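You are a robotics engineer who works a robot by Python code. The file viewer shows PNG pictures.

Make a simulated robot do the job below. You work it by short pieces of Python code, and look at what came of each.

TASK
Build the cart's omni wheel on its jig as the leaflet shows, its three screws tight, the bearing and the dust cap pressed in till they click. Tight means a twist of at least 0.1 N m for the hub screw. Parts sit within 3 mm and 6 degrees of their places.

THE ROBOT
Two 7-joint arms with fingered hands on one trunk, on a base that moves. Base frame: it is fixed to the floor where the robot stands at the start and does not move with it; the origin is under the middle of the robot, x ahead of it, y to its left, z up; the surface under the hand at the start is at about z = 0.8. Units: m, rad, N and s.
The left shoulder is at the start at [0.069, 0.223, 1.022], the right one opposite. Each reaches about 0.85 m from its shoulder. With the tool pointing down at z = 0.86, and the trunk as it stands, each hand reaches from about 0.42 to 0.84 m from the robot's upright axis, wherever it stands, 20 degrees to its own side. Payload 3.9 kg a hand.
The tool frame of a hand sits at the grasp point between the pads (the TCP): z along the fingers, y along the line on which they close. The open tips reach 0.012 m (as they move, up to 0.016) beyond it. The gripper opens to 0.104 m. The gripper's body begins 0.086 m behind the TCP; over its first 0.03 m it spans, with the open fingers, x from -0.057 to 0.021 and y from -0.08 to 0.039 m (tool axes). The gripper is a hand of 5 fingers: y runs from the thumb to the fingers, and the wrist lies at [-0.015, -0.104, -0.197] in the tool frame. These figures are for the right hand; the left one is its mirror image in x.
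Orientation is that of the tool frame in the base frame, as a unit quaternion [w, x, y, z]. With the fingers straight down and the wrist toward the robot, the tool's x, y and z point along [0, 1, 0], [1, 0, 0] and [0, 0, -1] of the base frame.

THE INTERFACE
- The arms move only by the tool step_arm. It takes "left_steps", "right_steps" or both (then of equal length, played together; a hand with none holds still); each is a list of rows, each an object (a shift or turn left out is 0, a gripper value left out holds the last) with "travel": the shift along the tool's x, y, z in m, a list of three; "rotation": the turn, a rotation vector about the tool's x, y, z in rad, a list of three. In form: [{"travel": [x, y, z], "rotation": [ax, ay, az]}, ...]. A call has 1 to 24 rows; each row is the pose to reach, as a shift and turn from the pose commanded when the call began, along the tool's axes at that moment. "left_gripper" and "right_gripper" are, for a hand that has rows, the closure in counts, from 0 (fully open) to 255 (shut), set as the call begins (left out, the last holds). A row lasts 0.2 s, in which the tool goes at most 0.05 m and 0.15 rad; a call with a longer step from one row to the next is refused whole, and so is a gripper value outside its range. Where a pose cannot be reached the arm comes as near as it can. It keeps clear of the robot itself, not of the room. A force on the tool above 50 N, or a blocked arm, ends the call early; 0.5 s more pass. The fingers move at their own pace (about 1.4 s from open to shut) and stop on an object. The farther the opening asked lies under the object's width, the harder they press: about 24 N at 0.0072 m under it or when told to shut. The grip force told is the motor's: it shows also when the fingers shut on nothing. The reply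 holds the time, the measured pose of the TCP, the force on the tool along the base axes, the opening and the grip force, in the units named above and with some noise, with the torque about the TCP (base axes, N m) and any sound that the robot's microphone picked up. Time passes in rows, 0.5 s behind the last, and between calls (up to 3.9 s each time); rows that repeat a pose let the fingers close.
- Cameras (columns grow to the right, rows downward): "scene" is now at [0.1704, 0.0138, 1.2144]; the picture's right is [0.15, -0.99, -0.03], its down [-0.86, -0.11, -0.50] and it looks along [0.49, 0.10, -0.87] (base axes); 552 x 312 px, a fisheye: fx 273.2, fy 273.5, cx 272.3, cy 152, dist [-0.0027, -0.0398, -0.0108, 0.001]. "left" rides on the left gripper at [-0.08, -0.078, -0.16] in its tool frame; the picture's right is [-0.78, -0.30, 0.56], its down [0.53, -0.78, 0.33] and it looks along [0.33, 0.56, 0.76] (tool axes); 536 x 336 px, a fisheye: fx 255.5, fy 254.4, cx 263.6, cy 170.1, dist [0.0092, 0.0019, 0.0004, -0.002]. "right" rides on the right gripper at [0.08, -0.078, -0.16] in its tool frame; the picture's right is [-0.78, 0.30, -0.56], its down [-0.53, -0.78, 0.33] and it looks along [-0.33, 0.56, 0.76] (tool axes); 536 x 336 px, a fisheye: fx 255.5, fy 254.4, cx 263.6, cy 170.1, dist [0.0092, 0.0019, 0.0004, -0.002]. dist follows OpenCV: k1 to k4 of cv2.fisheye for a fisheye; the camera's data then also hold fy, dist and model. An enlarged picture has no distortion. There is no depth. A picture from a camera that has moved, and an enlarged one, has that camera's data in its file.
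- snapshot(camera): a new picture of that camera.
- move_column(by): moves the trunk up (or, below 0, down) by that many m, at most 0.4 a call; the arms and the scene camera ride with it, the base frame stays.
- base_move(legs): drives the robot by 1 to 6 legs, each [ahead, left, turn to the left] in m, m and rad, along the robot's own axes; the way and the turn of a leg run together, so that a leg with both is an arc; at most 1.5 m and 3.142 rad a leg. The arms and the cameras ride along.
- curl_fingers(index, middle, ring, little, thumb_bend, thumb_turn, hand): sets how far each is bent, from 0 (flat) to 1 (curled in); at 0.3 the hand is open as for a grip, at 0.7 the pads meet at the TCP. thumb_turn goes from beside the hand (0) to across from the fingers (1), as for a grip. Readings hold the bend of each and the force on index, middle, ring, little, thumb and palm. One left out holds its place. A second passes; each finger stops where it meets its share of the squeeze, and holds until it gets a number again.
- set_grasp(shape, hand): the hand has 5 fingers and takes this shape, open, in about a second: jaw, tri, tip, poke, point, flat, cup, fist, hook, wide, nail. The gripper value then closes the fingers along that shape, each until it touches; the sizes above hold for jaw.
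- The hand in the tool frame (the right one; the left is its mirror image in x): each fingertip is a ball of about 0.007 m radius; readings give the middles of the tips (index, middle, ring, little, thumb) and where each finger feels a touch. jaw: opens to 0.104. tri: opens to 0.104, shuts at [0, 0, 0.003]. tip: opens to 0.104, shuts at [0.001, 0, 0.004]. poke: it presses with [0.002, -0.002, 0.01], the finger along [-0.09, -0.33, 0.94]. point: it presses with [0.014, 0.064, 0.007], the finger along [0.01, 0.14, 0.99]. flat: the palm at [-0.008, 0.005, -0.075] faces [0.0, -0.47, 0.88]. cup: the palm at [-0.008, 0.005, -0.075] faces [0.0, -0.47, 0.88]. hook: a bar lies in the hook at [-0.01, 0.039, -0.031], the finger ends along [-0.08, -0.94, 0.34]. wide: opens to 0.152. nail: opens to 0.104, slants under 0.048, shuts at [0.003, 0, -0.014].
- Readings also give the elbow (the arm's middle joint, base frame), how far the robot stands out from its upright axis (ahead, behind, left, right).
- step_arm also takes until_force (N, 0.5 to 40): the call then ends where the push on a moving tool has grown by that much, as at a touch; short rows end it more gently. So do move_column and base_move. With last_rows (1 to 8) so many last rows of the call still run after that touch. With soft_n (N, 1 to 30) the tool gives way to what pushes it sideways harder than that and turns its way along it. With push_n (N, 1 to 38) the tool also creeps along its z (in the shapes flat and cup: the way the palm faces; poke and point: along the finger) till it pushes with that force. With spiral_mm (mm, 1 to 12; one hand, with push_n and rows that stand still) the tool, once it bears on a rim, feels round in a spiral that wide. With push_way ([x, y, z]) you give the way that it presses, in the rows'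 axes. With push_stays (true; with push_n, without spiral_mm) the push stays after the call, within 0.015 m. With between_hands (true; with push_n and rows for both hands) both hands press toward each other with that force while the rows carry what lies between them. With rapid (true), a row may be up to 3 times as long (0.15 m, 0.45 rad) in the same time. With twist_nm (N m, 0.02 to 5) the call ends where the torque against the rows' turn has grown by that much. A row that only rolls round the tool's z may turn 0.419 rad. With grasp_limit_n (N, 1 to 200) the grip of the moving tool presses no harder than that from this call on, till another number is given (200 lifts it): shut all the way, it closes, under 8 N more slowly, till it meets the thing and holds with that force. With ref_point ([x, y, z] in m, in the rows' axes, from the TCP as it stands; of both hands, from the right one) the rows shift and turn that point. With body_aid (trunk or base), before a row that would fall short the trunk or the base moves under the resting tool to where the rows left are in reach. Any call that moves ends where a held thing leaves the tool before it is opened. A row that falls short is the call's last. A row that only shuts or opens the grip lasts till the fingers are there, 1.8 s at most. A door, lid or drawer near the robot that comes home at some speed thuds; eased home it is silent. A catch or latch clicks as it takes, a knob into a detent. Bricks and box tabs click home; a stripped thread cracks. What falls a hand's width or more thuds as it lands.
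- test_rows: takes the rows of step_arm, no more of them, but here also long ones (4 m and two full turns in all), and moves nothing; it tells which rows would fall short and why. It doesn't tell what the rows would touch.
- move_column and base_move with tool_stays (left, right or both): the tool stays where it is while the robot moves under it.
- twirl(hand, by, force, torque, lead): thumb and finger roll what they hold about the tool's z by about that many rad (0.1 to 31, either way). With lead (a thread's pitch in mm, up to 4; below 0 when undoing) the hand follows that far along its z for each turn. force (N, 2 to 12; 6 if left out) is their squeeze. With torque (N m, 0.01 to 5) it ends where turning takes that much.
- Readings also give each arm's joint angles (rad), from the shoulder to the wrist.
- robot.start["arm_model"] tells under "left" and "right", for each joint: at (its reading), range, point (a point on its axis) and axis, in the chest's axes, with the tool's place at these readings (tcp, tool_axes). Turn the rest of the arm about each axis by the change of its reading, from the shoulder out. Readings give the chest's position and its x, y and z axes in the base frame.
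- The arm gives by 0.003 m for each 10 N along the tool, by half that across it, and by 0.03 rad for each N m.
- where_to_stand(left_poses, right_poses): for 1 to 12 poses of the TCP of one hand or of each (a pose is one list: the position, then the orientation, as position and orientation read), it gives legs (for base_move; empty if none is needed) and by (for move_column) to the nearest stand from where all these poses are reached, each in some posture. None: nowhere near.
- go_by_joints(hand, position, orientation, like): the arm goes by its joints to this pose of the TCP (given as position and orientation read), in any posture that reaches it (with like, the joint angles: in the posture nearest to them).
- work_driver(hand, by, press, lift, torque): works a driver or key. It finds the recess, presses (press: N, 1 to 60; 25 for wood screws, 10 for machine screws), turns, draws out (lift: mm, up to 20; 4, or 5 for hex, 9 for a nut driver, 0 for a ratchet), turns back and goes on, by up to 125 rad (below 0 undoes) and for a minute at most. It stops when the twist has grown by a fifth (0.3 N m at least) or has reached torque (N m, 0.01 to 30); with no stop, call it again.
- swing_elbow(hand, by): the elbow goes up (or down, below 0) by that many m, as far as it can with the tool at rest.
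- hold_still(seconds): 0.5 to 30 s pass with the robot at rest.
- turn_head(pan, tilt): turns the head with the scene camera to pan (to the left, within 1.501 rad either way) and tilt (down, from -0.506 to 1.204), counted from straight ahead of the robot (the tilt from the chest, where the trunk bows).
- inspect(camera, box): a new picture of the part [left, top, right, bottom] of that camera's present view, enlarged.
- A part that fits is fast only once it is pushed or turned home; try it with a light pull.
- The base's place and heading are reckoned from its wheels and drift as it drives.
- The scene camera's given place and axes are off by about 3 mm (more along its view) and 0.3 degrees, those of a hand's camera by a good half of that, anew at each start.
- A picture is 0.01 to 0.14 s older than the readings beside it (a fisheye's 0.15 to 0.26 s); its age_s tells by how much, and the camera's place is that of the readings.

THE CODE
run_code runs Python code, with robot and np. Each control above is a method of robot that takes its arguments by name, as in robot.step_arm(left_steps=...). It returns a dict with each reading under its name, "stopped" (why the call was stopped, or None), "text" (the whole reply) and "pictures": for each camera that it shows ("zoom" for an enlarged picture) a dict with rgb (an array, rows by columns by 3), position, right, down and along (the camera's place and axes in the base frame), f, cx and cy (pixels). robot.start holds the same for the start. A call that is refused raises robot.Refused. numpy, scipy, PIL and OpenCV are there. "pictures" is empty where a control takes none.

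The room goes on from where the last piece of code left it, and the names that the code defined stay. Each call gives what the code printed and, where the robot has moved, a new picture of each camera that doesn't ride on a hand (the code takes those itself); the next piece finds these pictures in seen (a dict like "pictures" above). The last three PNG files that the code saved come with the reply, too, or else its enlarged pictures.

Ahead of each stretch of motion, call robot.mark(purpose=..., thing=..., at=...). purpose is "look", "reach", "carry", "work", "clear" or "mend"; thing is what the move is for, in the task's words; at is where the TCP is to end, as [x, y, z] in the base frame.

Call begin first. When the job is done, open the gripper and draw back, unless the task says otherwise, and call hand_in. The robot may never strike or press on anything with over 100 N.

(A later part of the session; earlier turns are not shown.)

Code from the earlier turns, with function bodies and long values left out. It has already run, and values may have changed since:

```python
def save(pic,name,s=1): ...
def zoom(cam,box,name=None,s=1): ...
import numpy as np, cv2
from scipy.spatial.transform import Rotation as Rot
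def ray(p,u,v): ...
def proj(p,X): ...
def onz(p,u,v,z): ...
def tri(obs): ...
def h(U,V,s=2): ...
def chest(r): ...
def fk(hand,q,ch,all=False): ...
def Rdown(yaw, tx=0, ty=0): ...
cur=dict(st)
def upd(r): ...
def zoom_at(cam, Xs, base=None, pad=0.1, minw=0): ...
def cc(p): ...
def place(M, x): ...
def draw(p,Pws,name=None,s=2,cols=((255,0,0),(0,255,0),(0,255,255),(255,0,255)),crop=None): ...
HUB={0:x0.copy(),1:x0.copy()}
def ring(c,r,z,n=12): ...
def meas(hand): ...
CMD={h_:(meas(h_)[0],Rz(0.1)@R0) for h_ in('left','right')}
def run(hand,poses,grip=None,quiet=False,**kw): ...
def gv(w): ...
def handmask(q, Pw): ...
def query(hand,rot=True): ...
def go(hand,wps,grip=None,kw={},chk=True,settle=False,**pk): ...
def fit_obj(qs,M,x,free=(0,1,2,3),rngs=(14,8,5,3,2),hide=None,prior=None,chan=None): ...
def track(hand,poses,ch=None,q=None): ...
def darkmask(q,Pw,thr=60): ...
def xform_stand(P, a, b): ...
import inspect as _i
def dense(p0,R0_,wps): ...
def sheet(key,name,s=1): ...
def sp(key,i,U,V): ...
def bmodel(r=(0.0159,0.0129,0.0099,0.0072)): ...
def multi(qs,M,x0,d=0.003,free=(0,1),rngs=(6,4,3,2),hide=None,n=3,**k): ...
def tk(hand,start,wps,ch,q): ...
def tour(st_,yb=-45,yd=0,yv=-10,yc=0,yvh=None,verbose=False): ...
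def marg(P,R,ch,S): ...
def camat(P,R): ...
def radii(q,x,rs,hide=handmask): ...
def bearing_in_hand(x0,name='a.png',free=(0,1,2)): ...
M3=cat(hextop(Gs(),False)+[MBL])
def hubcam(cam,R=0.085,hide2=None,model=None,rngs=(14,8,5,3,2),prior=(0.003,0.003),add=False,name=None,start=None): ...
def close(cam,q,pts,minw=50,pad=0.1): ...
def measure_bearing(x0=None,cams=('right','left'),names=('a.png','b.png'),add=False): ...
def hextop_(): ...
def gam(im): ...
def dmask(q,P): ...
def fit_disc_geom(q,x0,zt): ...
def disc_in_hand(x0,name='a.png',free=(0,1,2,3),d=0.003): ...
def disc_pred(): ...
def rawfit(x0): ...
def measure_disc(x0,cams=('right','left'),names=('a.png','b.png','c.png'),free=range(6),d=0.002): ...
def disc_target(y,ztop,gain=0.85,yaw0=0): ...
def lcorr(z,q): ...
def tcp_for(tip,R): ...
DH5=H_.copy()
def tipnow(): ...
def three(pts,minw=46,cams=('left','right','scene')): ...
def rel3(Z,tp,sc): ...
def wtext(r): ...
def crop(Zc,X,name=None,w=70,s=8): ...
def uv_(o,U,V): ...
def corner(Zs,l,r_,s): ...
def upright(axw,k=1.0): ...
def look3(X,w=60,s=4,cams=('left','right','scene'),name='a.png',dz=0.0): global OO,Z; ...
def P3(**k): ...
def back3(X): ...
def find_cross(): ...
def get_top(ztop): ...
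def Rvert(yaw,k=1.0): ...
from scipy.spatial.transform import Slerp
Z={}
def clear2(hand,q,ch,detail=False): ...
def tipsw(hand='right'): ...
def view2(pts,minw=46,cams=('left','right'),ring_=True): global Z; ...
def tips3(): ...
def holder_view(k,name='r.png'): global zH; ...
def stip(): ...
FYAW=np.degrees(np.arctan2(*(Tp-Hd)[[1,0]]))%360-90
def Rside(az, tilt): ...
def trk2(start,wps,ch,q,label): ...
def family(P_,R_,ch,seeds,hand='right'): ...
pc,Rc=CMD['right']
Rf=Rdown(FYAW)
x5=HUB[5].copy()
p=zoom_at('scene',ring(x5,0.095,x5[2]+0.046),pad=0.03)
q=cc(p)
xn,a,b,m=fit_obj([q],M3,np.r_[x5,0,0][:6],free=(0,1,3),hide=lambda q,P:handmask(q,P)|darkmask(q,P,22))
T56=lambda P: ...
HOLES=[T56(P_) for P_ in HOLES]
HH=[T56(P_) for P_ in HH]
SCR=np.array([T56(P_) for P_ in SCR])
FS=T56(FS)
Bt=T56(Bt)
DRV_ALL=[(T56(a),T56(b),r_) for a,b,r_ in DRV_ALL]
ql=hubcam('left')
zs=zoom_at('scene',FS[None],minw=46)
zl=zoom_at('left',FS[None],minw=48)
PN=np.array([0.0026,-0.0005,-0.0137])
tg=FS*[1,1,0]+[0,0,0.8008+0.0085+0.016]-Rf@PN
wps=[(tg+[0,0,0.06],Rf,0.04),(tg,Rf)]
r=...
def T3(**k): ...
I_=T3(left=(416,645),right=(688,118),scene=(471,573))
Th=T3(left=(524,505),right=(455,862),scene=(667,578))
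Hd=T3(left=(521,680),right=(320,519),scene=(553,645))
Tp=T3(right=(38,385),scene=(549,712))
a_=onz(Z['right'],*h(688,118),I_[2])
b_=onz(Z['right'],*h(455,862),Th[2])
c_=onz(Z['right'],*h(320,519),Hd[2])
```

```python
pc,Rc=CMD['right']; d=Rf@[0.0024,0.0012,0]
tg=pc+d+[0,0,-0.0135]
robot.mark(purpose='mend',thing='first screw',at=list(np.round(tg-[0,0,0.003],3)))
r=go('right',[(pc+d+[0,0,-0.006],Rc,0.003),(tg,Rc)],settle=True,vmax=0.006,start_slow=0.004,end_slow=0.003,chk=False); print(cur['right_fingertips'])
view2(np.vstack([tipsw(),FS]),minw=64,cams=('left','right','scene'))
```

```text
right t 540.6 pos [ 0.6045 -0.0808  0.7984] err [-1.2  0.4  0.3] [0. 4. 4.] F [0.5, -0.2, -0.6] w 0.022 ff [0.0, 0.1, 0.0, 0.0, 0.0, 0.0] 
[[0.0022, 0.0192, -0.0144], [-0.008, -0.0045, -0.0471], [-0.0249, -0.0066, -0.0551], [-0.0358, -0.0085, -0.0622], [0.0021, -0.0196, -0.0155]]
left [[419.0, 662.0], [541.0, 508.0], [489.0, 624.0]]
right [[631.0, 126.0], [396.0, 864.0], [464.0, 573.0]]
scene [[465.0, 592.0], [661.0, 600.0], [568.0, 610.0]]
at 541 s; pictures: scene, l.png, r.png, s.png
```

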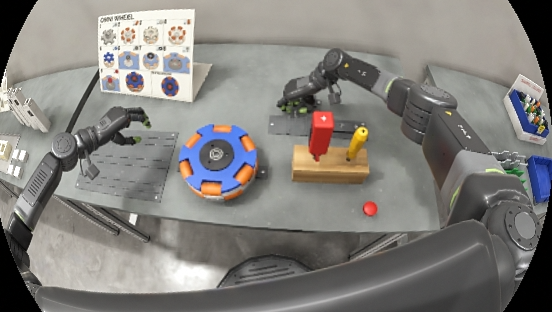

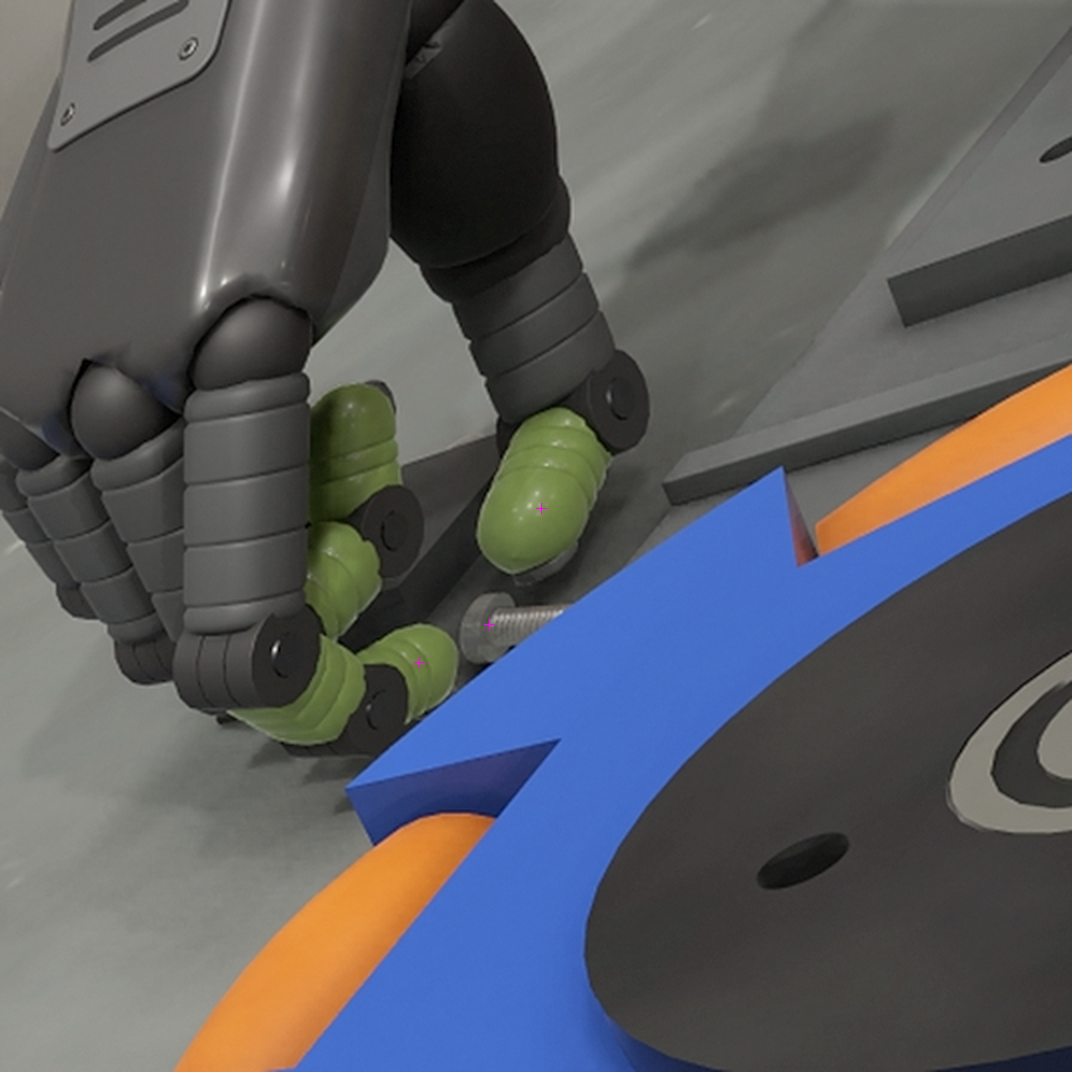

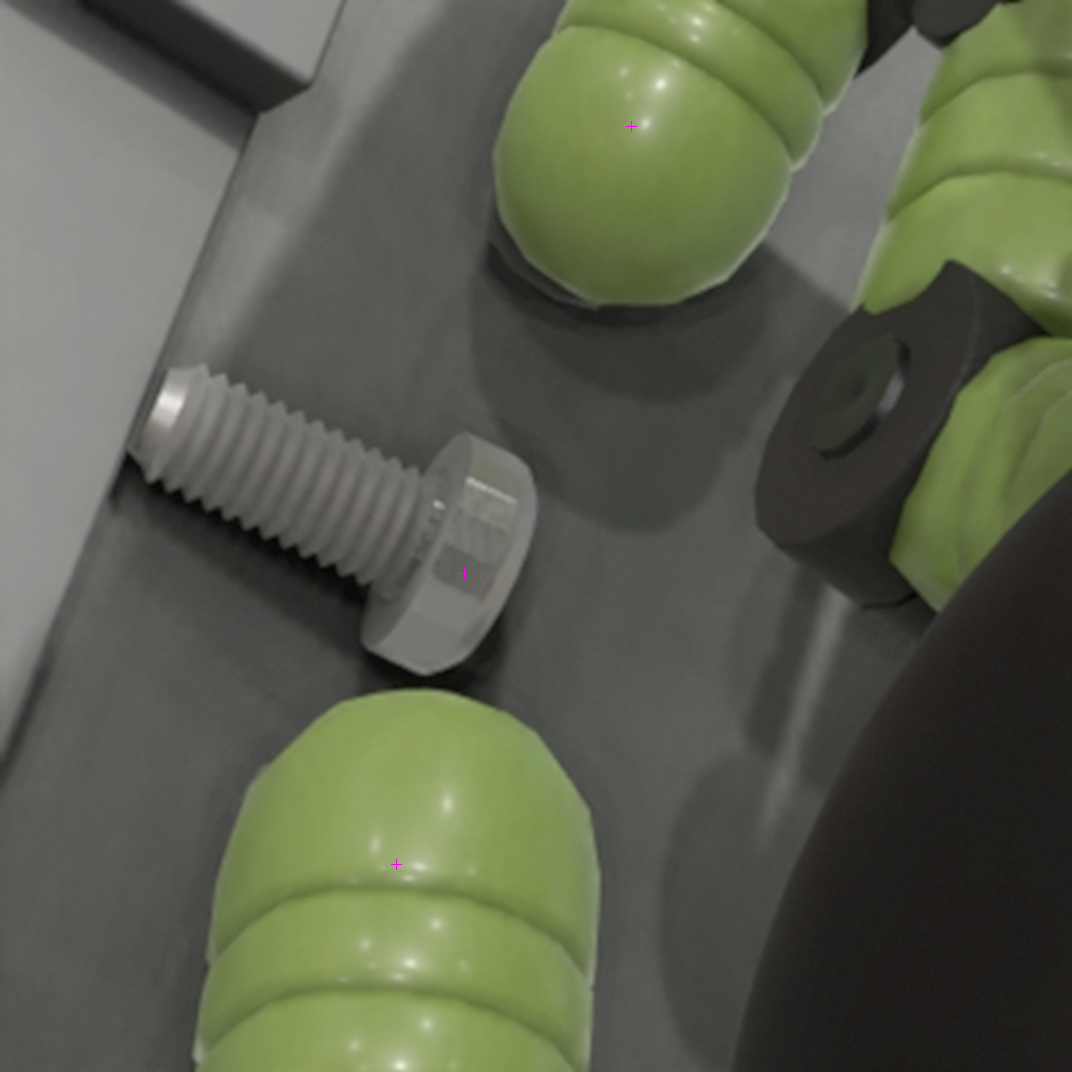

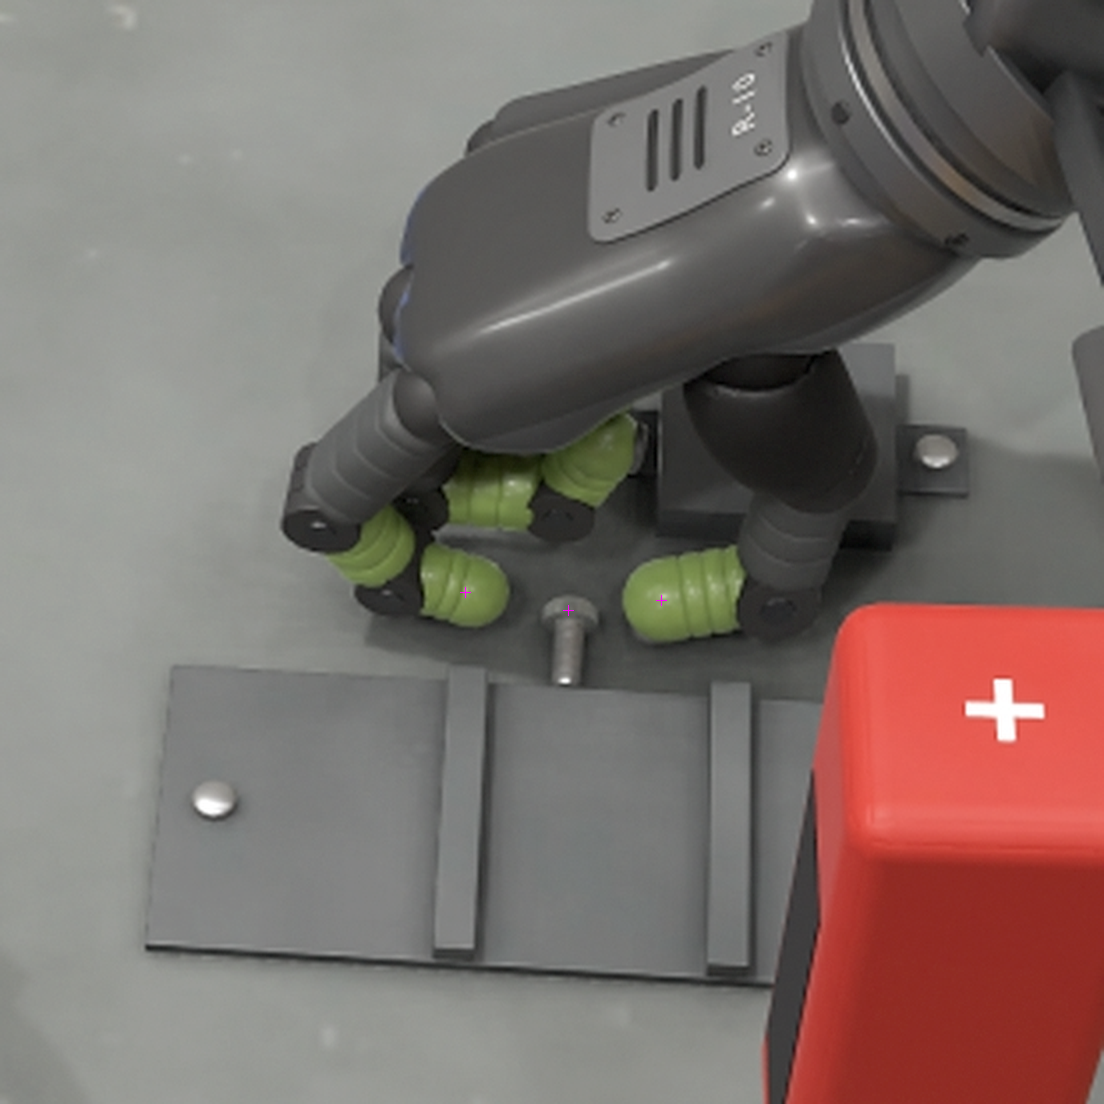

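```python
I_=T3(left=(420,662),right=(641,160),scene=(474,592)); Th=T3(left=(527,523),right=(407,882),scene=(666,599)); Hd=T3(left=(485,628),right=(447,552),scene=(570,613))
for nm,X in (('index',I_),('thumb',Th)): print(nm,Rf.T@(X-Hd)*1000)
a_=onz(Z['right'],*h(641,160),I_[2]); b_=onz(Z['right'],*h(407,882),Th[2]); c_=onz(Z['right'],*h(447,552),Hd[2]); print(Rf.T@(a_-c_)*1000,Rf.T@(b_-c_)*1000)
```

```text
[ 0.6067 -0.0631  0.8122] [0.14 0.52 0.5 ]
[ 0.601  -0.1003  0.812 ] [1.02 0.7  1.13]
[ 0.6048 -0.0823  0.8049] [0.79 0.66 0.75]
index [ 1.8474 19.2446 -7.3192]
thumb [  0.2595 -18.3133  -7.1374]
[ 0.7706 19.5419 -7.3192] [  0.1192 -18.0455  -7.1374]
at 541 s; pictures: none, as the robot has not moved
```

```python
robot.mark(purpose='mend',thing='first screw',at=[0.605,-0.081,0.794])
r=run('right',[CMD['right']]*3,push_n=3); print(r.get('right_touch'),cur['right_fingertips'])
CMD['right']=(query('right')[0],Rf)
r=run('right',[CMD['right']]*5,grip=255,grasp_limit_n=5,push_n=3); print(r.get('right_touch'),cur['right_fingertips'])
CMD['right']=(query('right')[0],Rf); print(CMD['right'][0])
view2(np.vstack([tipsw(),FS]),minw=56,cams=('left','right','scene'))
```

```text
right t 541.5 pos [ 0.6058 -0.0817  0.7944] err [0. 0. 0.] [0. 4. 4.] F [-0.3, -1.0, -0.3] w 0.022 ff [0.0, 0.0, 0.0, 0.0, 0.0, 0.0] 
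None [[0.0022, 0.0192, -0.0144], [-0.008, -0.0045, -0.0471], [-0.0249, -0.0066, -0.0551], [-0.0358, -0.0085, -0.0622], [0.0021, -0.0196, -0.0155]]
right t 544.1 pos [ 0.605  -0.0812  0.7934] err [0. 0. 0.] [0. 4. 4.] F [0.3, -0.8, 2.7] w 0.0062 ff [4.9, 0.0, 0.0, 0.0, 5.7, 0.0] 
[[0.0036, 0.0043, -0.0136], None, None, None, [0.0033, -0.007, -0.0141]] [[0.0037, 0.0079, -0.0142], [-0.0084, -0.0025, -0.0564], [-0.0257, -0.0068, -0.0638], [-0.0372, -0.0064, -0.0695], [0.0028, -0.0118, -0.016]]
[ 0.6057 -0.081   0.792 ]
left [[453.0, 628.0], [514.0, 533.0], [469.0, 608.0]]
right [[561.0, 307.0], [468.0, 692.0], [540.0, 540.0]]
scene [[507.0, 595.0], [607.0, 592.0], [554.0, 590.0]]
at 544 s; pictures: scene, l.png, r.png, s.png
```

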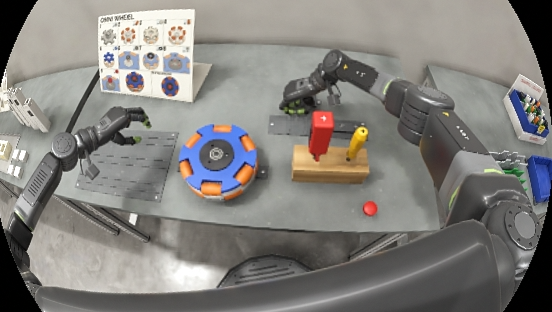

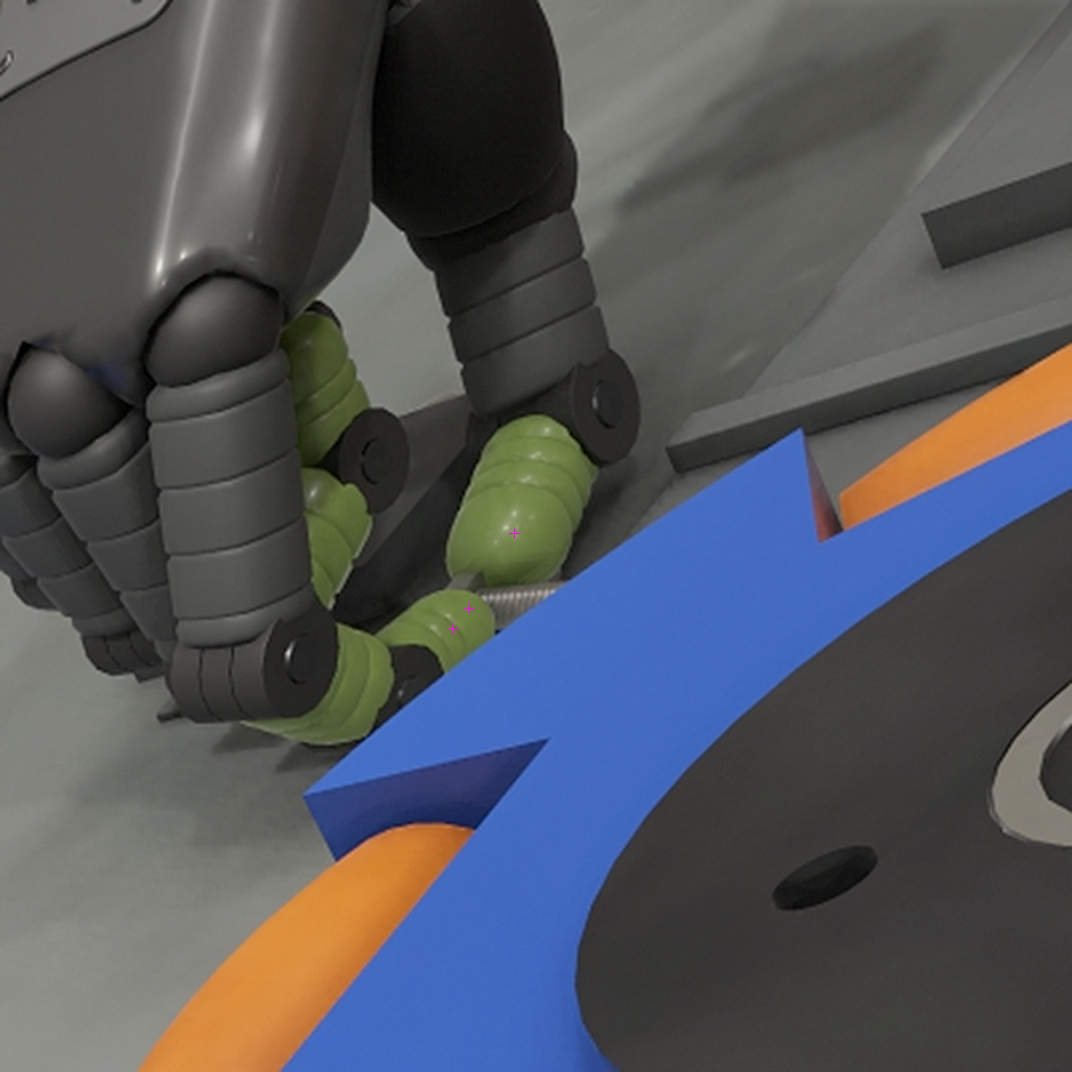

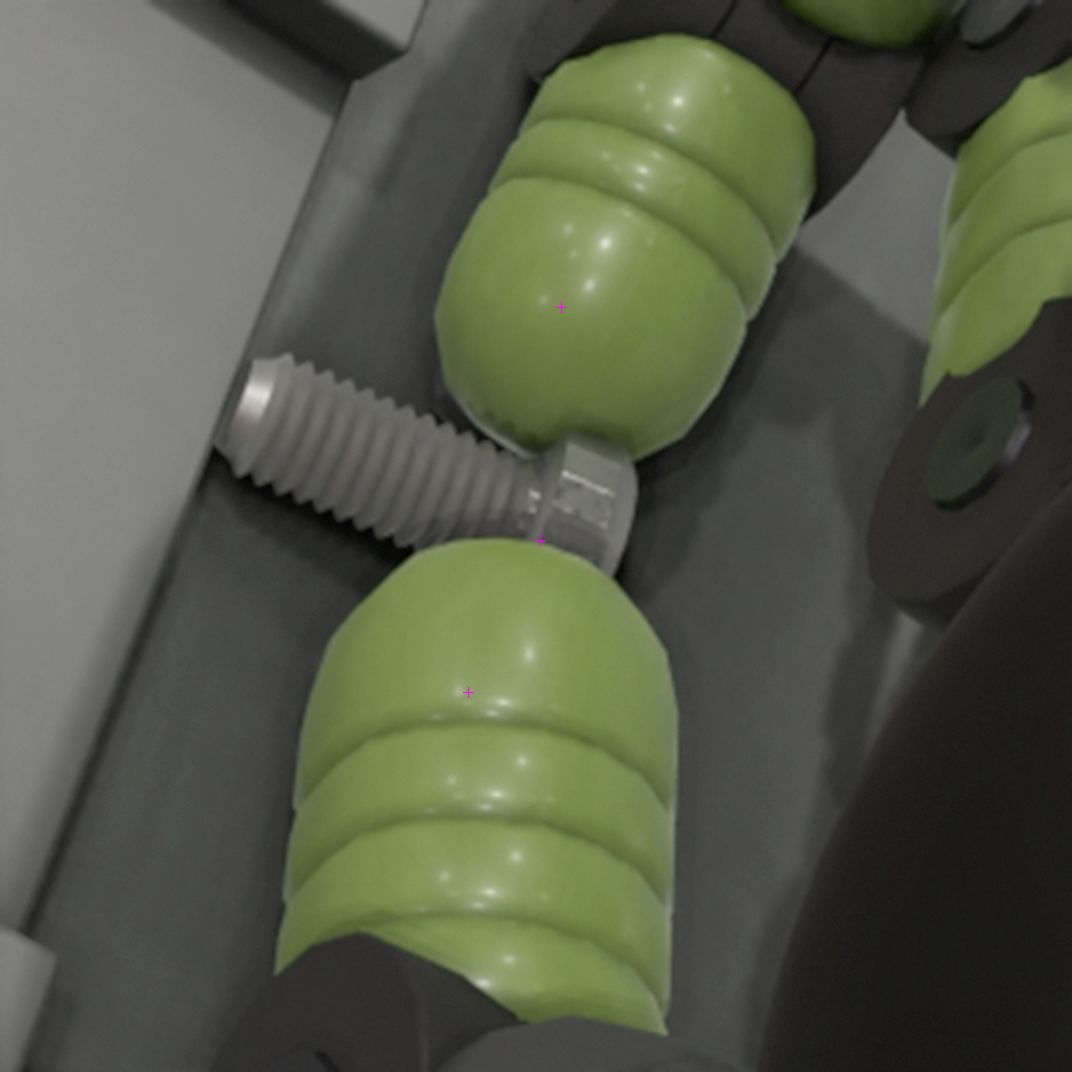

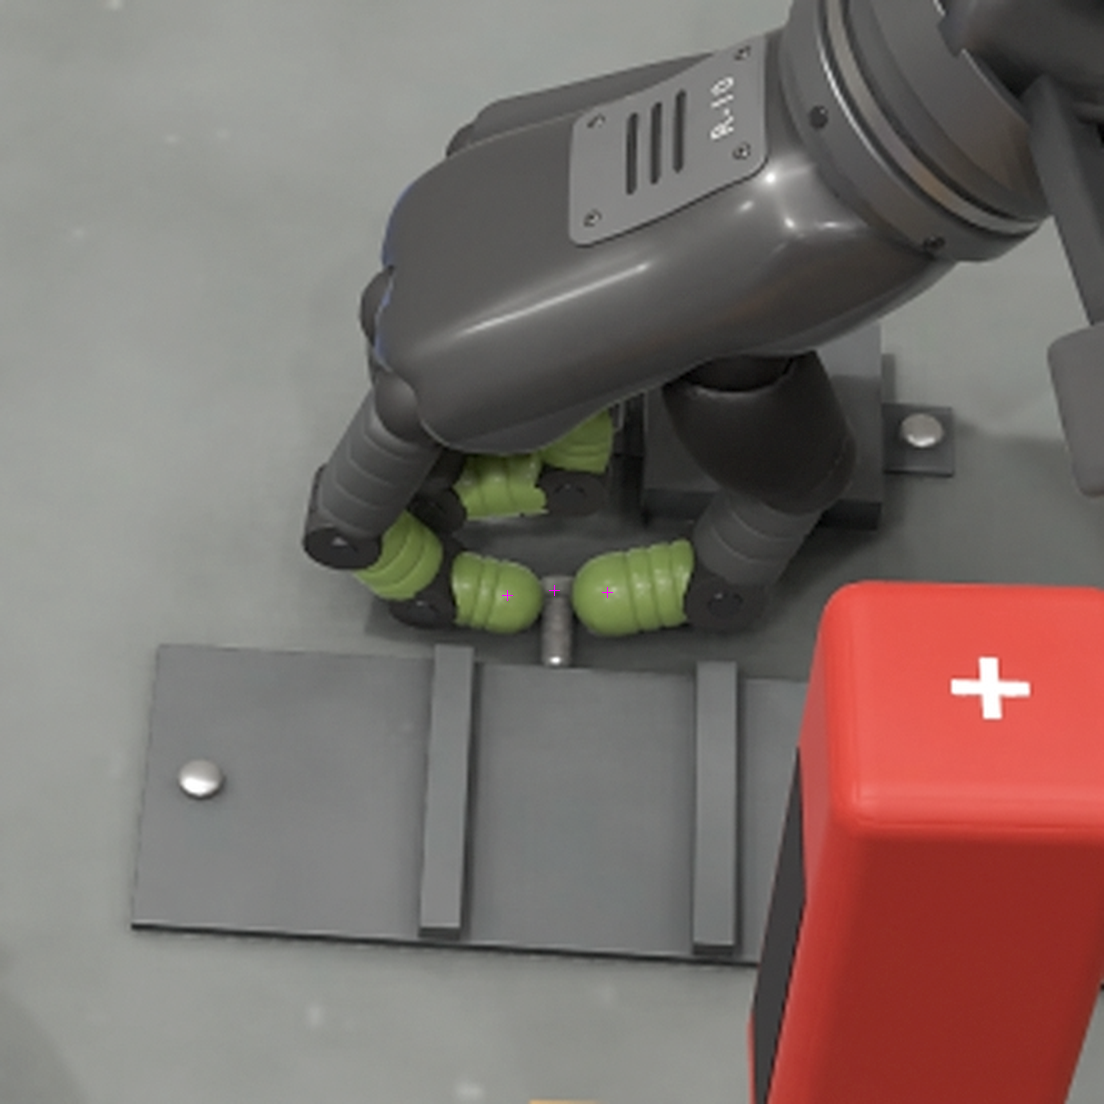

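```python
pc,Rc=CMD['right']
def handzoom(name=None):
    z=zoom('right',[222,196,278,252]); z['cam']='right'
    if name: save(z,name,2)
    return z
g0=handzoom()
robot.mark(purpose='mend',thing='first screw',at=list(np.round(pc+[0,0,0.01],3)))
r=run('right',[(pc+[0.0005,0,z_],Rc) for z_ in (0.003,0.007,0.010,0.010)]); print(r.get('right_touch'),cur['right_fingertips'])
g1=handzoom()
r=upd(robot.hold_still(seconds=2.0)); print(cur['clock'],cur['right_finger forces'],r.get('right_touch'),cur['right_fingertips'],r.get('heard'))
g2=handzoom()
view2(np.vstack([tipsw(),FS]),minw=56,cams=('left','scene'))
save(np.hstack([g0['rgb'],g1['rgb'],g2['rgb']]),'a.png')
```

```text
right t 545.1 pos [ 0.6055 -0.0813  0.8025] err [-0.7 -0.3  0.5] [-2.  4.  4.] F [0.2, 0.2, -0.1] w 0.0053 ff [3.5, 0.1, 0.0, 0.0, 3.8, 0.0] 
[[0.0034, 0.0024, -0.0115], None, None, None, [0.0017, -0.0069, -0.0117]] [[0.0037, 0.0079, -0.0142], [-0.0084, -0.0025, -0.0564], [-0.0257, -0.0068, -0.0638], [-0.0372, -0.0064, -0.0695], [0.0028, -0.0118, -0.016]]
547.1 [3.5, 0.1, 0.0, 0.0, 3.8, 0.0] [[0.003, 0.0025, -0.0128], None, None, None, [0.0022, -0.0073, -0.0126]] [[0.0037, 0.0079, -0.0142], [-0.0084, -0.0025, -0.0564], [-0.0257, -0.0068, -0.0638], [-0.0372, -0.0064, -0.0695], [0.0028, -0.0118, -0.016]] None
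left [[453.0, 607.0], [515.0, 511.0], [498.0, 637.0]]
scene [[511.0, 597.0], [611.0, 594.0], [556.0, 623.0]]
at 547 s; pictures: scene, l.png, s.png, a.png
```

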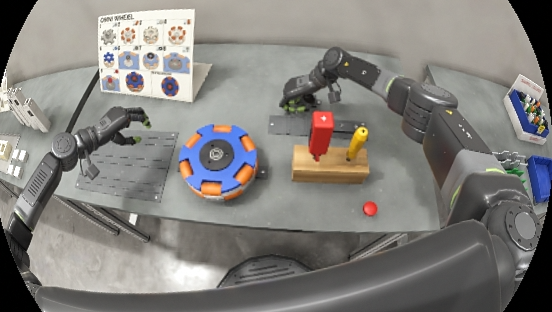

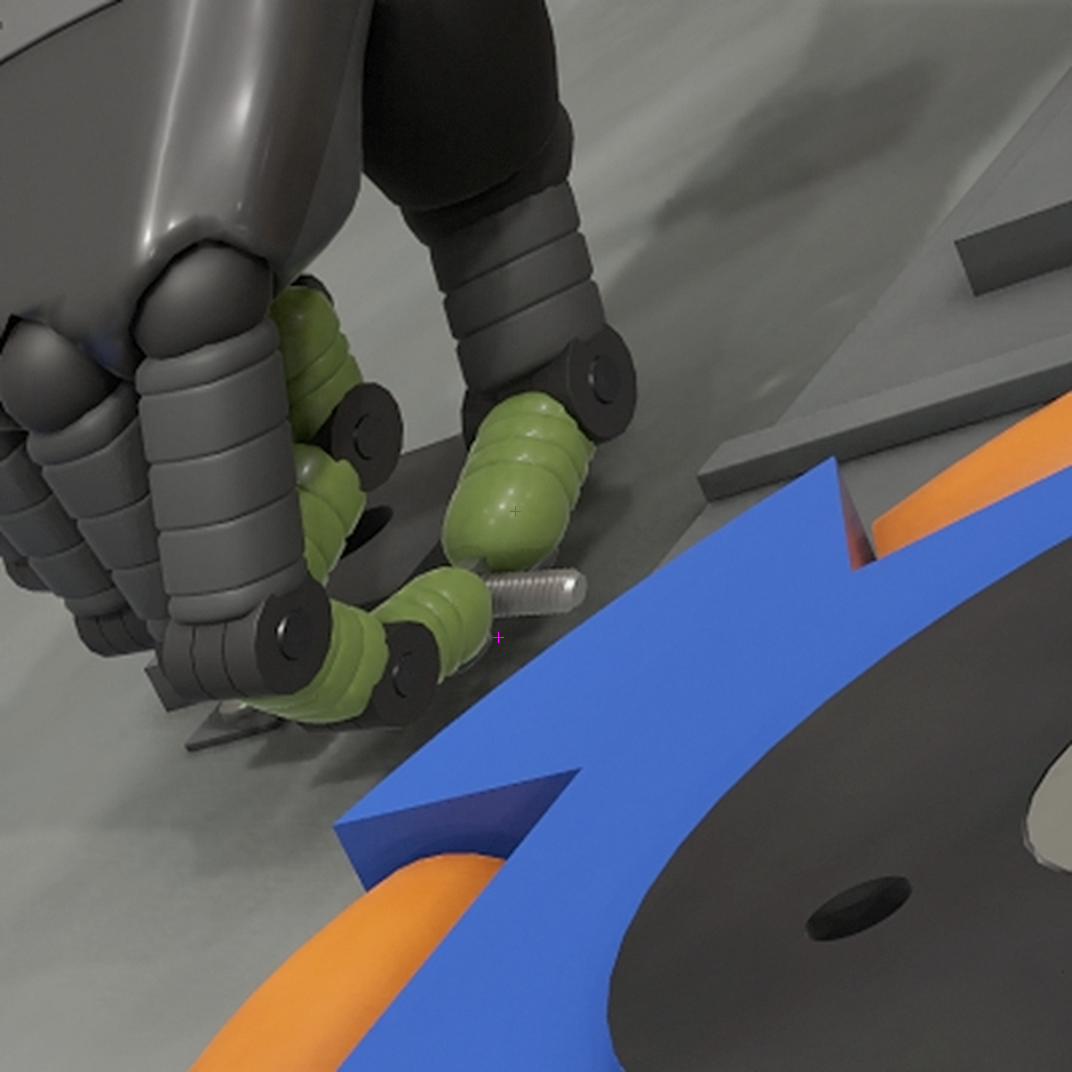

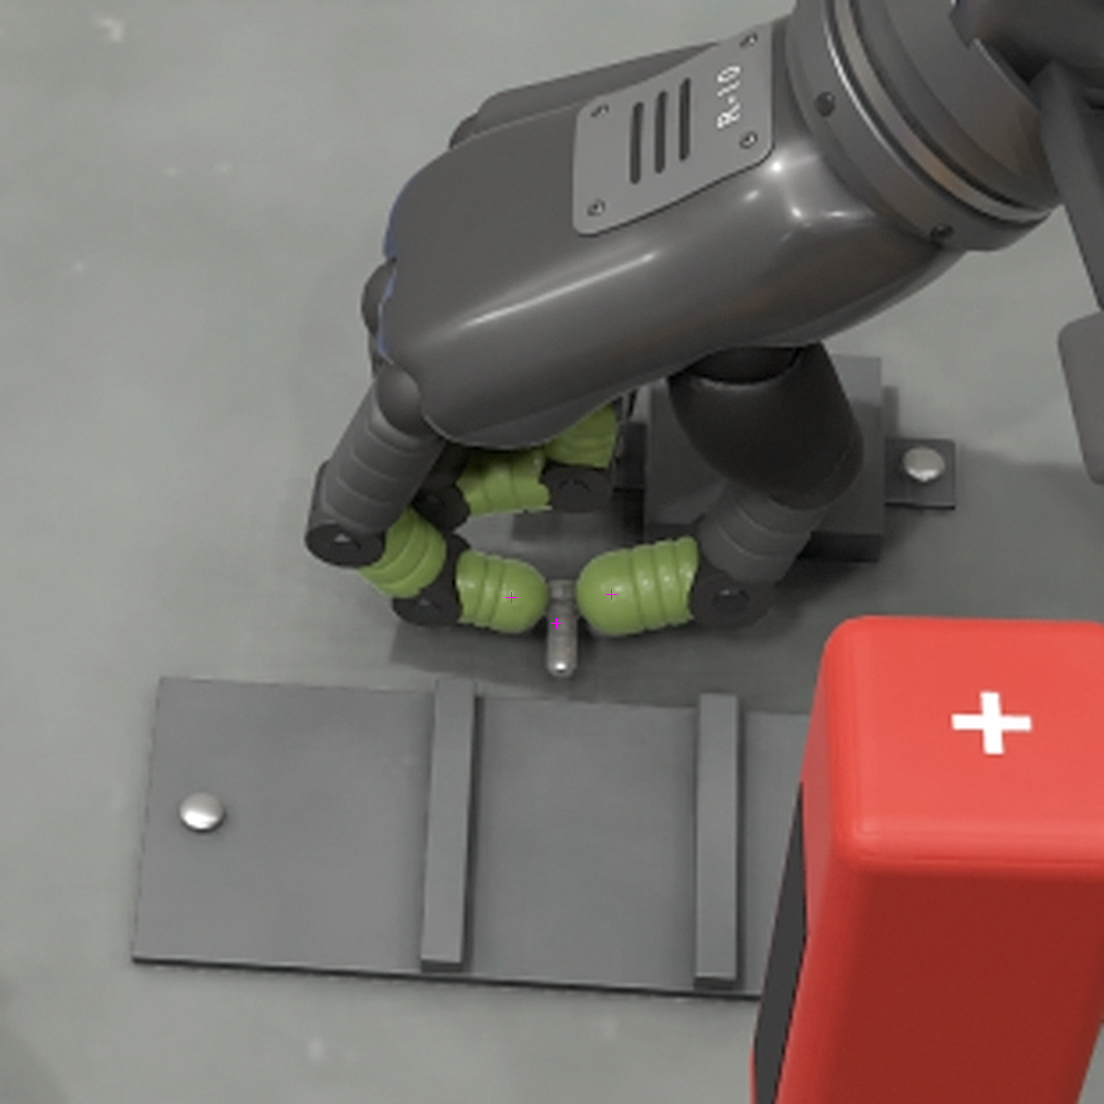

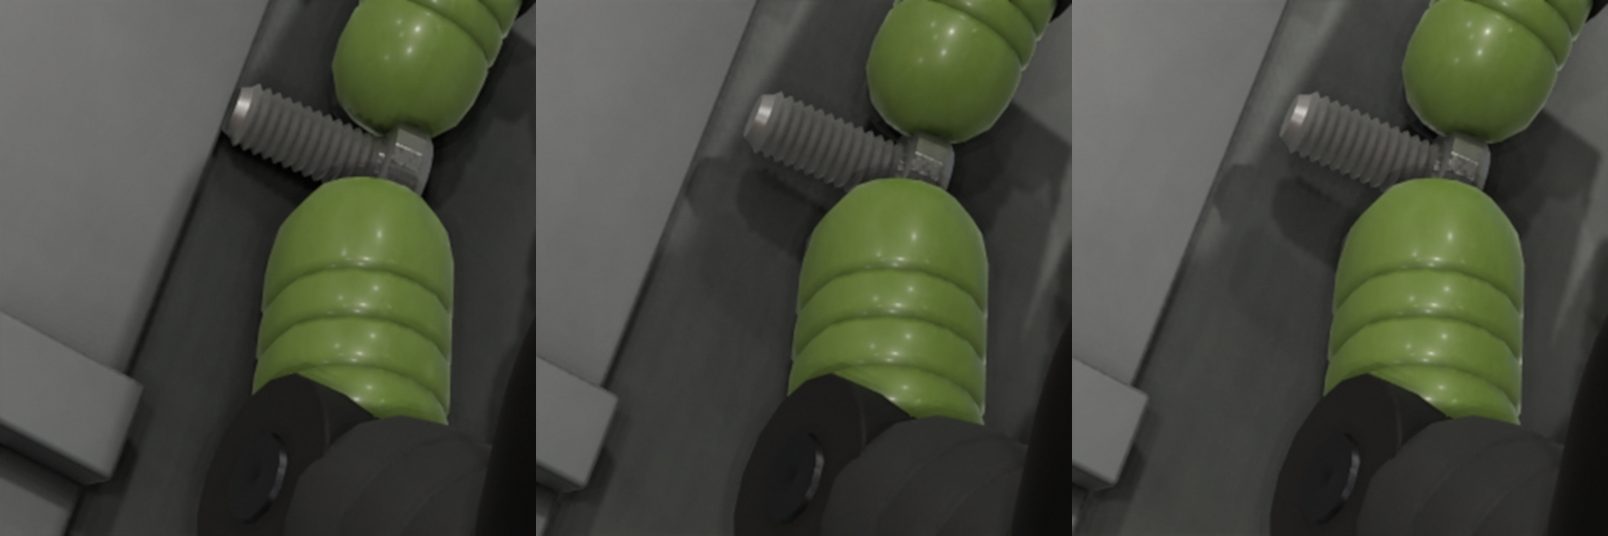

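```python
Z['right']=cc(g2); save(g2,'r.png',2)
Tp=T3(left=(581,590),right=(447,236),scene=(562,669))
# axis from the shank's centre lines in the three views
def axis_from(lines):
    N=[np.cross(ray(Z[c_],*h(*a)),ray(Z[c_],*h(*b))) for c_,(a,b) in lines.items()]; N=np.array([n/np.linalg.norm(n) for n in N]); u,s,vt=np.linalg.svd(N); print('sv',s); return vt[-1]
ax_=axis_from({'left':((500,594),(566,590.5)),'right':((485,247),(660,305)),'scene':((562,625),(562,665))}); ax_*=np.sign(ax_@(Tp-tipsw().mean(0)))
p,R=meas('right'); I_=T3(left=(452,607),right=(813,140),scene=(512,597)); Th=T3(left=(503,523),right=(717,560),scene=(617,594))
dcal=(I_+Th)/2-tipsw().mean(0); print('fingers seen - read',dcal*1000)
QT=R.T@(Tp-p); QA=R.T@ax_; print('tip in tool',QT,'axis',QA,'tilt',np.degrees(np.arcsin(QA[2])),'rel pinch',R.T@(Tp-(I_+Th)/2)*1000)
```

```text
[ 0.591  -0.0812  0.8084] [0.24 0.27 0.39]
sv [1.4731 0.9105 0.0296]
[ 0.6042 -0.0733  0.8162] [0.24 0.49 0.46]
[ 0.603  -0.0938  0.8163] [0.83 0.15 0.72]
fingers seen - read [ 1.6087 -1.2633 -1.3349]
tip in tool [ 0.0142 -0.0029 -0.0058] axis [ 0.9505 -0.0748  0.3017] tilt 17.560066369371928 rel pinch [12.8107 -0.013   7.9625]
at 547 s; pictures: r.png
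```

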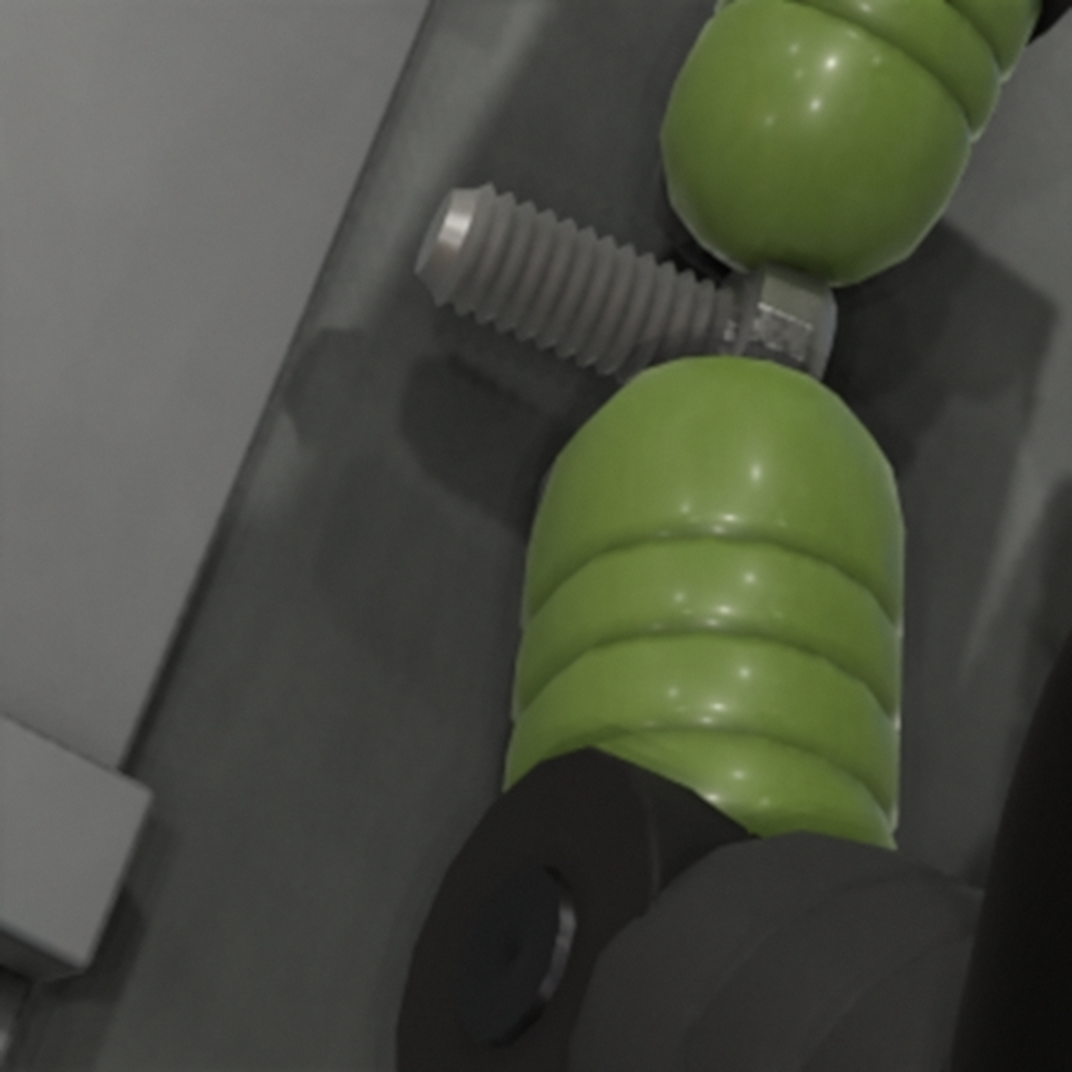

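```python
def Rins(az,QA):
    R_=Rside(az,np.degrees(np.arcsin(QA[2]))); a=R_@QA
    return Rot.from_rotvec(np.cross(a,[0,0,-1.])).as_matrix()@R_
ch=chest(cur); qn=np.array(cur['right_joint angles']); pc,Rc=CMD['right']
HD0=HOLES[0]+[-0.0006,-0.0003,0]
for az in (20,26,32):
  Rq=Rins(az,QA); pq=HD0+[0,0,0.008]-Rq@QT
  for zt_,xm,f1 in ((1.0,0.50,0.35),(1.05,0.48,0.35),(1.05,0.44,0.7),(1.10,0.44,0.7),(0.98,0.50,0.2)):
    S_=Slerp([0,1],Rot.from_matrix([Rc,Rq]))
    wps=[(pc+[0,0,0.13],Rc,0.06),(np.array([xm+0.04,0.10,zt_]),S_(f1).as_matrix(),0.06),(np.r_[pq[:2],zt_-0.04],Rq,0.04),(pq-[0,0,0.014],Rq)]
    print(az,zt_,xm,f1,end=''); trk2((pc,Rc),wps,ch,qn,'')
```

```text
20 1.0 0.5 0.35              err 0.0000 marg 0.05 clear 26 fore [ 0.16  0.33 -0.92  1.82 -2.8   0.28  1.81] [ 0.13 -0.25  0.95]
20 1.05 0.48 0.35              err 0.0000 marg 0.05 clear 51 fore [ 0.16  0.33 -0.92  1.82 -2.8   0.28  1.81] [ 0.13 -0.25  0.95]
20 1.05 0.44 0.7              err 0.0000 marg 0.05 clear 23 cam [ 0.16  0.33 -0.92  1.82 -2.8   0.28  1.81] [ 0.13 -0.25  0.95]
20 1.1 0.44 0.7              err 0.0000 marg 0.05 clear 44 cam [ 0.16  0.33 -0.92  1.82 -2.8   0.28  1.81] [ 0.13 -0.25  0.95]
20 0.98 0.5 0.2              err 0.0000 marg 0.05 clear 18 fore [ 0.16  0.33 -0.92  1.82 -2.8   0.28  1.81] [ 0.13 -0.25  0.95]
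26 1.0 0.5 0.35              err 0.0000 marg 0.05 clear 17 fore [ 0.35  0.45 -1.11  1.8  -2.81  0.18  2.  ] [ 0.18 -0.28  0.98]
26 1.05 0.48 0.35              err 0.0000 marg 0.05 clear 44 fore [ 0.35  0.45 -1.11  1.8  -2.81  0.18  2.  ] [ 0.18 -0.28  0.98]
26 1.05 0.44 0.7              err 0.0000 marg 0.05 clear 20 cam [ 0.35  0.45 -1.11  1.8  -2.81  0.18  2.  ] [ 0.18 -0.28  0.98]
26 1.1 0.44 0.7              err 0.0000 marg 0.05 clear 43 cam [ 0.35  0.45 -1.11  1.8  -2.81  0.18  2.  ] [ 0.18 -0.28  0.98]
26 0.98 0.5 0.2              err 0.0000 marg 0.05 clear 10 fore [ 0.35  0.45 -1.11  1.8  -2.81  0.18  2.  ] [ 0.18 -0.28  0.98]
32 1.0 0.5 0.35              err 0.0000 marg 0.05 clear 8 fore [ 0.54  0.52 -1.31  1.77 -2.81  0.07  2.15] [ 0.22 -0.3   1.01]
32 1.05 0.48 0.35              err 0.0000 marg 0.05 clear 20 fore [ 0.54  0.52 -1.31  1.77 -2.81  0.07  2.15] [ 0.22 -0.3   1.01]
32 1.05 0.44 0.7              err 0.0000 marg 0.05 clear 18 cam [ 0.54  0.52 -1.31  1.77 -2.81  0.07  2.15] [ 0.22 -0.3   1.01]
32 1.1 0.44 0.7              err 0.0000 marg 0.05 clear 20 fore [ 0.54  0.52 -1.31  1.77 -2.81  0.07  2.15] [ 0.22 -0.3   1.01]
32 0.98 0.5 0.2              err 0.0000 marg 0.05 clear 1 fore [ 0.54  0.52 -1.31  1.77 -2.81  0.07  2.15] [ 0.22 -0.3   1.01]
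at 547 s; pictures: none, as the robot has not moved
```

```python
def lowparts(q,ch):
    P,T,pts,ax=fk('right',q,ch,True); return P,T,(P+T@[0.08,-0.078,-0.16])
best=[]
for az in (24,28):
  Rq=Rins(az,QA); ph=HD0+[0,0,0.030]-Rq@QT
  sd=[np.array([a,b,c_,1.8,q5,0.5,-1.2-q5]) for a,b,c_ in ((-0.3,0.0,-0.5),(-0.1,0.15,-0.7),(0.1,0.3,-0.9),(0.25,0.4,-1.0)) for q5 in (-2.2,-1.8)]
  fam=[t for t in family(ph,Rq,ch,sd) if t[3][5]>0.25]
  for t in fam:
    qg=t[3]; s_=''
    for st_ in ((np.array([0.58,0.05,1.0]),Rdown(85)),(np.array([0.55,0.14,1.02]),Rdown(95,0,-20)),(np.array([0.52,0.16,1.06]),Rdown(100,0,-35))):
        qs=track('right',dense(pc,Rc,[(pc+[0,0,0.12],Rc,0.05),st_]),ch,qn)[-1][0]
        path=[qs+(qg-qs)*u for u in np.linspace(0,1,25)]; cl=min(clear2('right',q,ch,True) for q in path); Ps=np.array([fk('right',q,ch)[0] for q in path])
        dl=max(np.linalg.norm(np.cross(P-Ps[0],Ps[-1]-Ps[0]))/np.linalg.norm(Ps[-1]-Ps[0]) for P in Ps)
        s_+=' | c%.0f %s zmin %.3f off %.2f'%(cl[0]*1000,cl[1],Ps[:,2].min(),dl)
    print(az,'ez %.2f m %.2f'%(t[0],t[1]),np.round(qg,2),s_)
print(ph,lowparts(qg,ch)[2])
```

```text
24 ez 0.93 m 0.44 [-0.06  0.04 -0.5   1.91 -2.28  0.69  0.98]  | c-29 fore zmin 0.913 off 0.05 | c4 fore zmin 0.928 off 0.11 | c22 fore zmin 0.928 off 0.12
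24 ez 0.93 m 0.40 [-0.08 -0.   -0.47  1.91 -2.27  0.72  0.93]  | c-27 fore zmin 0.917 off 0.06 | c6 fore zmin 0.928 off 0.12 | c23 fore zmin 0.928 off 0.13
24 ez 0.93 m 0.50 [-0.03  0.09 -0.56  1.91 -2.29  0.64  1.05]  | c-32 fore zmin 0.907 off 0.05 | c2 fore zmin 0.928 off 0.10 | c20 fore zmin 0.928 off 0.11
24 ez 0.94 m 0.53 [-0.01  0.13 -0.59  1.91 -2.31  0.61  1.1 ]  | c-34 fore zmin 0.904 off 0.05 | c1 fore zmin 0.928 off 0.09 | c19 fore zmin 0.928 off 0.10
24 ez 0.94 m 0.53 [ 0.03  0.18 -0.64  1.91 -2.33  0.56  1.18]  | c-36 fore zmin 0.898 off 0.05 | c-2 fore zmin 0.928 off 0.08 | c17 fore zmin 0.928 off 0.09
24 ez 0.94 m 0.51 [ 0.05  0.21 -0.68  1.91 -2.35  0.53  1.23]  | c-37 fore zmin 0.895 off 0.05 | c-3 fore zmin 0.928 off 0.08 | c16 fore zmin 0.928 off 0.09
24 ez 0.94 m 0.50 [ 0.06  0.22 -0.69  1.91 -2.36  0.52  1.26]  | c-37 fore zmin 0.893 off 0.05 | c-3 fore zmin 0.928 off 0.08 | c16 fore zmin 0.928 off 0.09
24 ez 0.94 m 0.47 [ 0.08  0.25 -0.73  1.91 -2.39  0.49  1.32]  | c-39 fore zmin 0.890 off 0.06 | c-5 fore zmin 0.928 off 0.07 | c15 fore zmin 0.928 off 0.08
28 ez 0.93 m 0.45 [-0.04  0.05 -0.48  1.89 -2.17  0.75  0.9 ]  | c-29 fore zmin 0.918 off 0.05 | c3 fore zmin 0.928 off 0.11 | c20 fore zmin 0.928 off 0.11
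28 ez 0.93 m 0.49 [-0.02  0.09 -0.52  1.89 -2.17  0.71  0.94]  | c-31 fore zmin 0.914 off 0.05 | c1 fore zmin 0.928 off 0.10 | c19 fore zmin 0.928 off 0.11
28 ez 0.94 m 0.55 [ 0.02  0.15 -0.58  1.89 -2.18  0.65  1.01]  | c-35 fore zmin 0.908 off 0.04 | c-1 fore zmin 0.928 off 0.09 | c17 fore zmin 0.928 off 0.10
28 ez 0.94 m 0.58 [ 0.04  0.18 -0.61  1.89 -2.18  0.62  1.05]  | c-36 fore zmin 0.905 off 0.04 | c-3 fore zmin 0.928 off 0.08 | c15 fore zmin 0.928 off 0.09
28 ez 0.94 m 0.62 [ 0.09  0.24 -0.68  1.89 -2.2   0.55  1.13]  | c-39 fore zmin 0.899 off 0.05 | c-6 fore zmin 0.928 off 0.07 | c13 fore zmin 0.928 off 0.08
28 ez 0.95 m 0.62 [ 0.11  0.27 -0.72  1.89 -2.21  0.52  1.18]  | c-41 fore zmin 0.896 off 0.05 | c-7 fore zmin 0.928 off 0.07 | c12 fore zmin 0.928 off 0.08
28 ez 0.95 m 0.62 [ 0.13  0.29 -0.75  1.89 -2.23  0.5   1.22]  | c-42 fore zmin 0.894 off 0.05 | c-8 fore zmin 0.928 off 0.06 | c10 fore zmin 0.928 off 0.07
28 ez 0.95 m 0.62 [ 0.15  0.31 -0.78  1.89 -2.25  0.47  1.26]  | c-43 fore zmin 0.891 off 0.06 | c-10 fore zmin 0.928 off 0.06 | c9 fore zmin 0.928 off 0.07
[0.4214 0.1708 0.9283] [0.3009 0.021  0.8947]
at 547 s; pictures: none, as the robot has not moved
```

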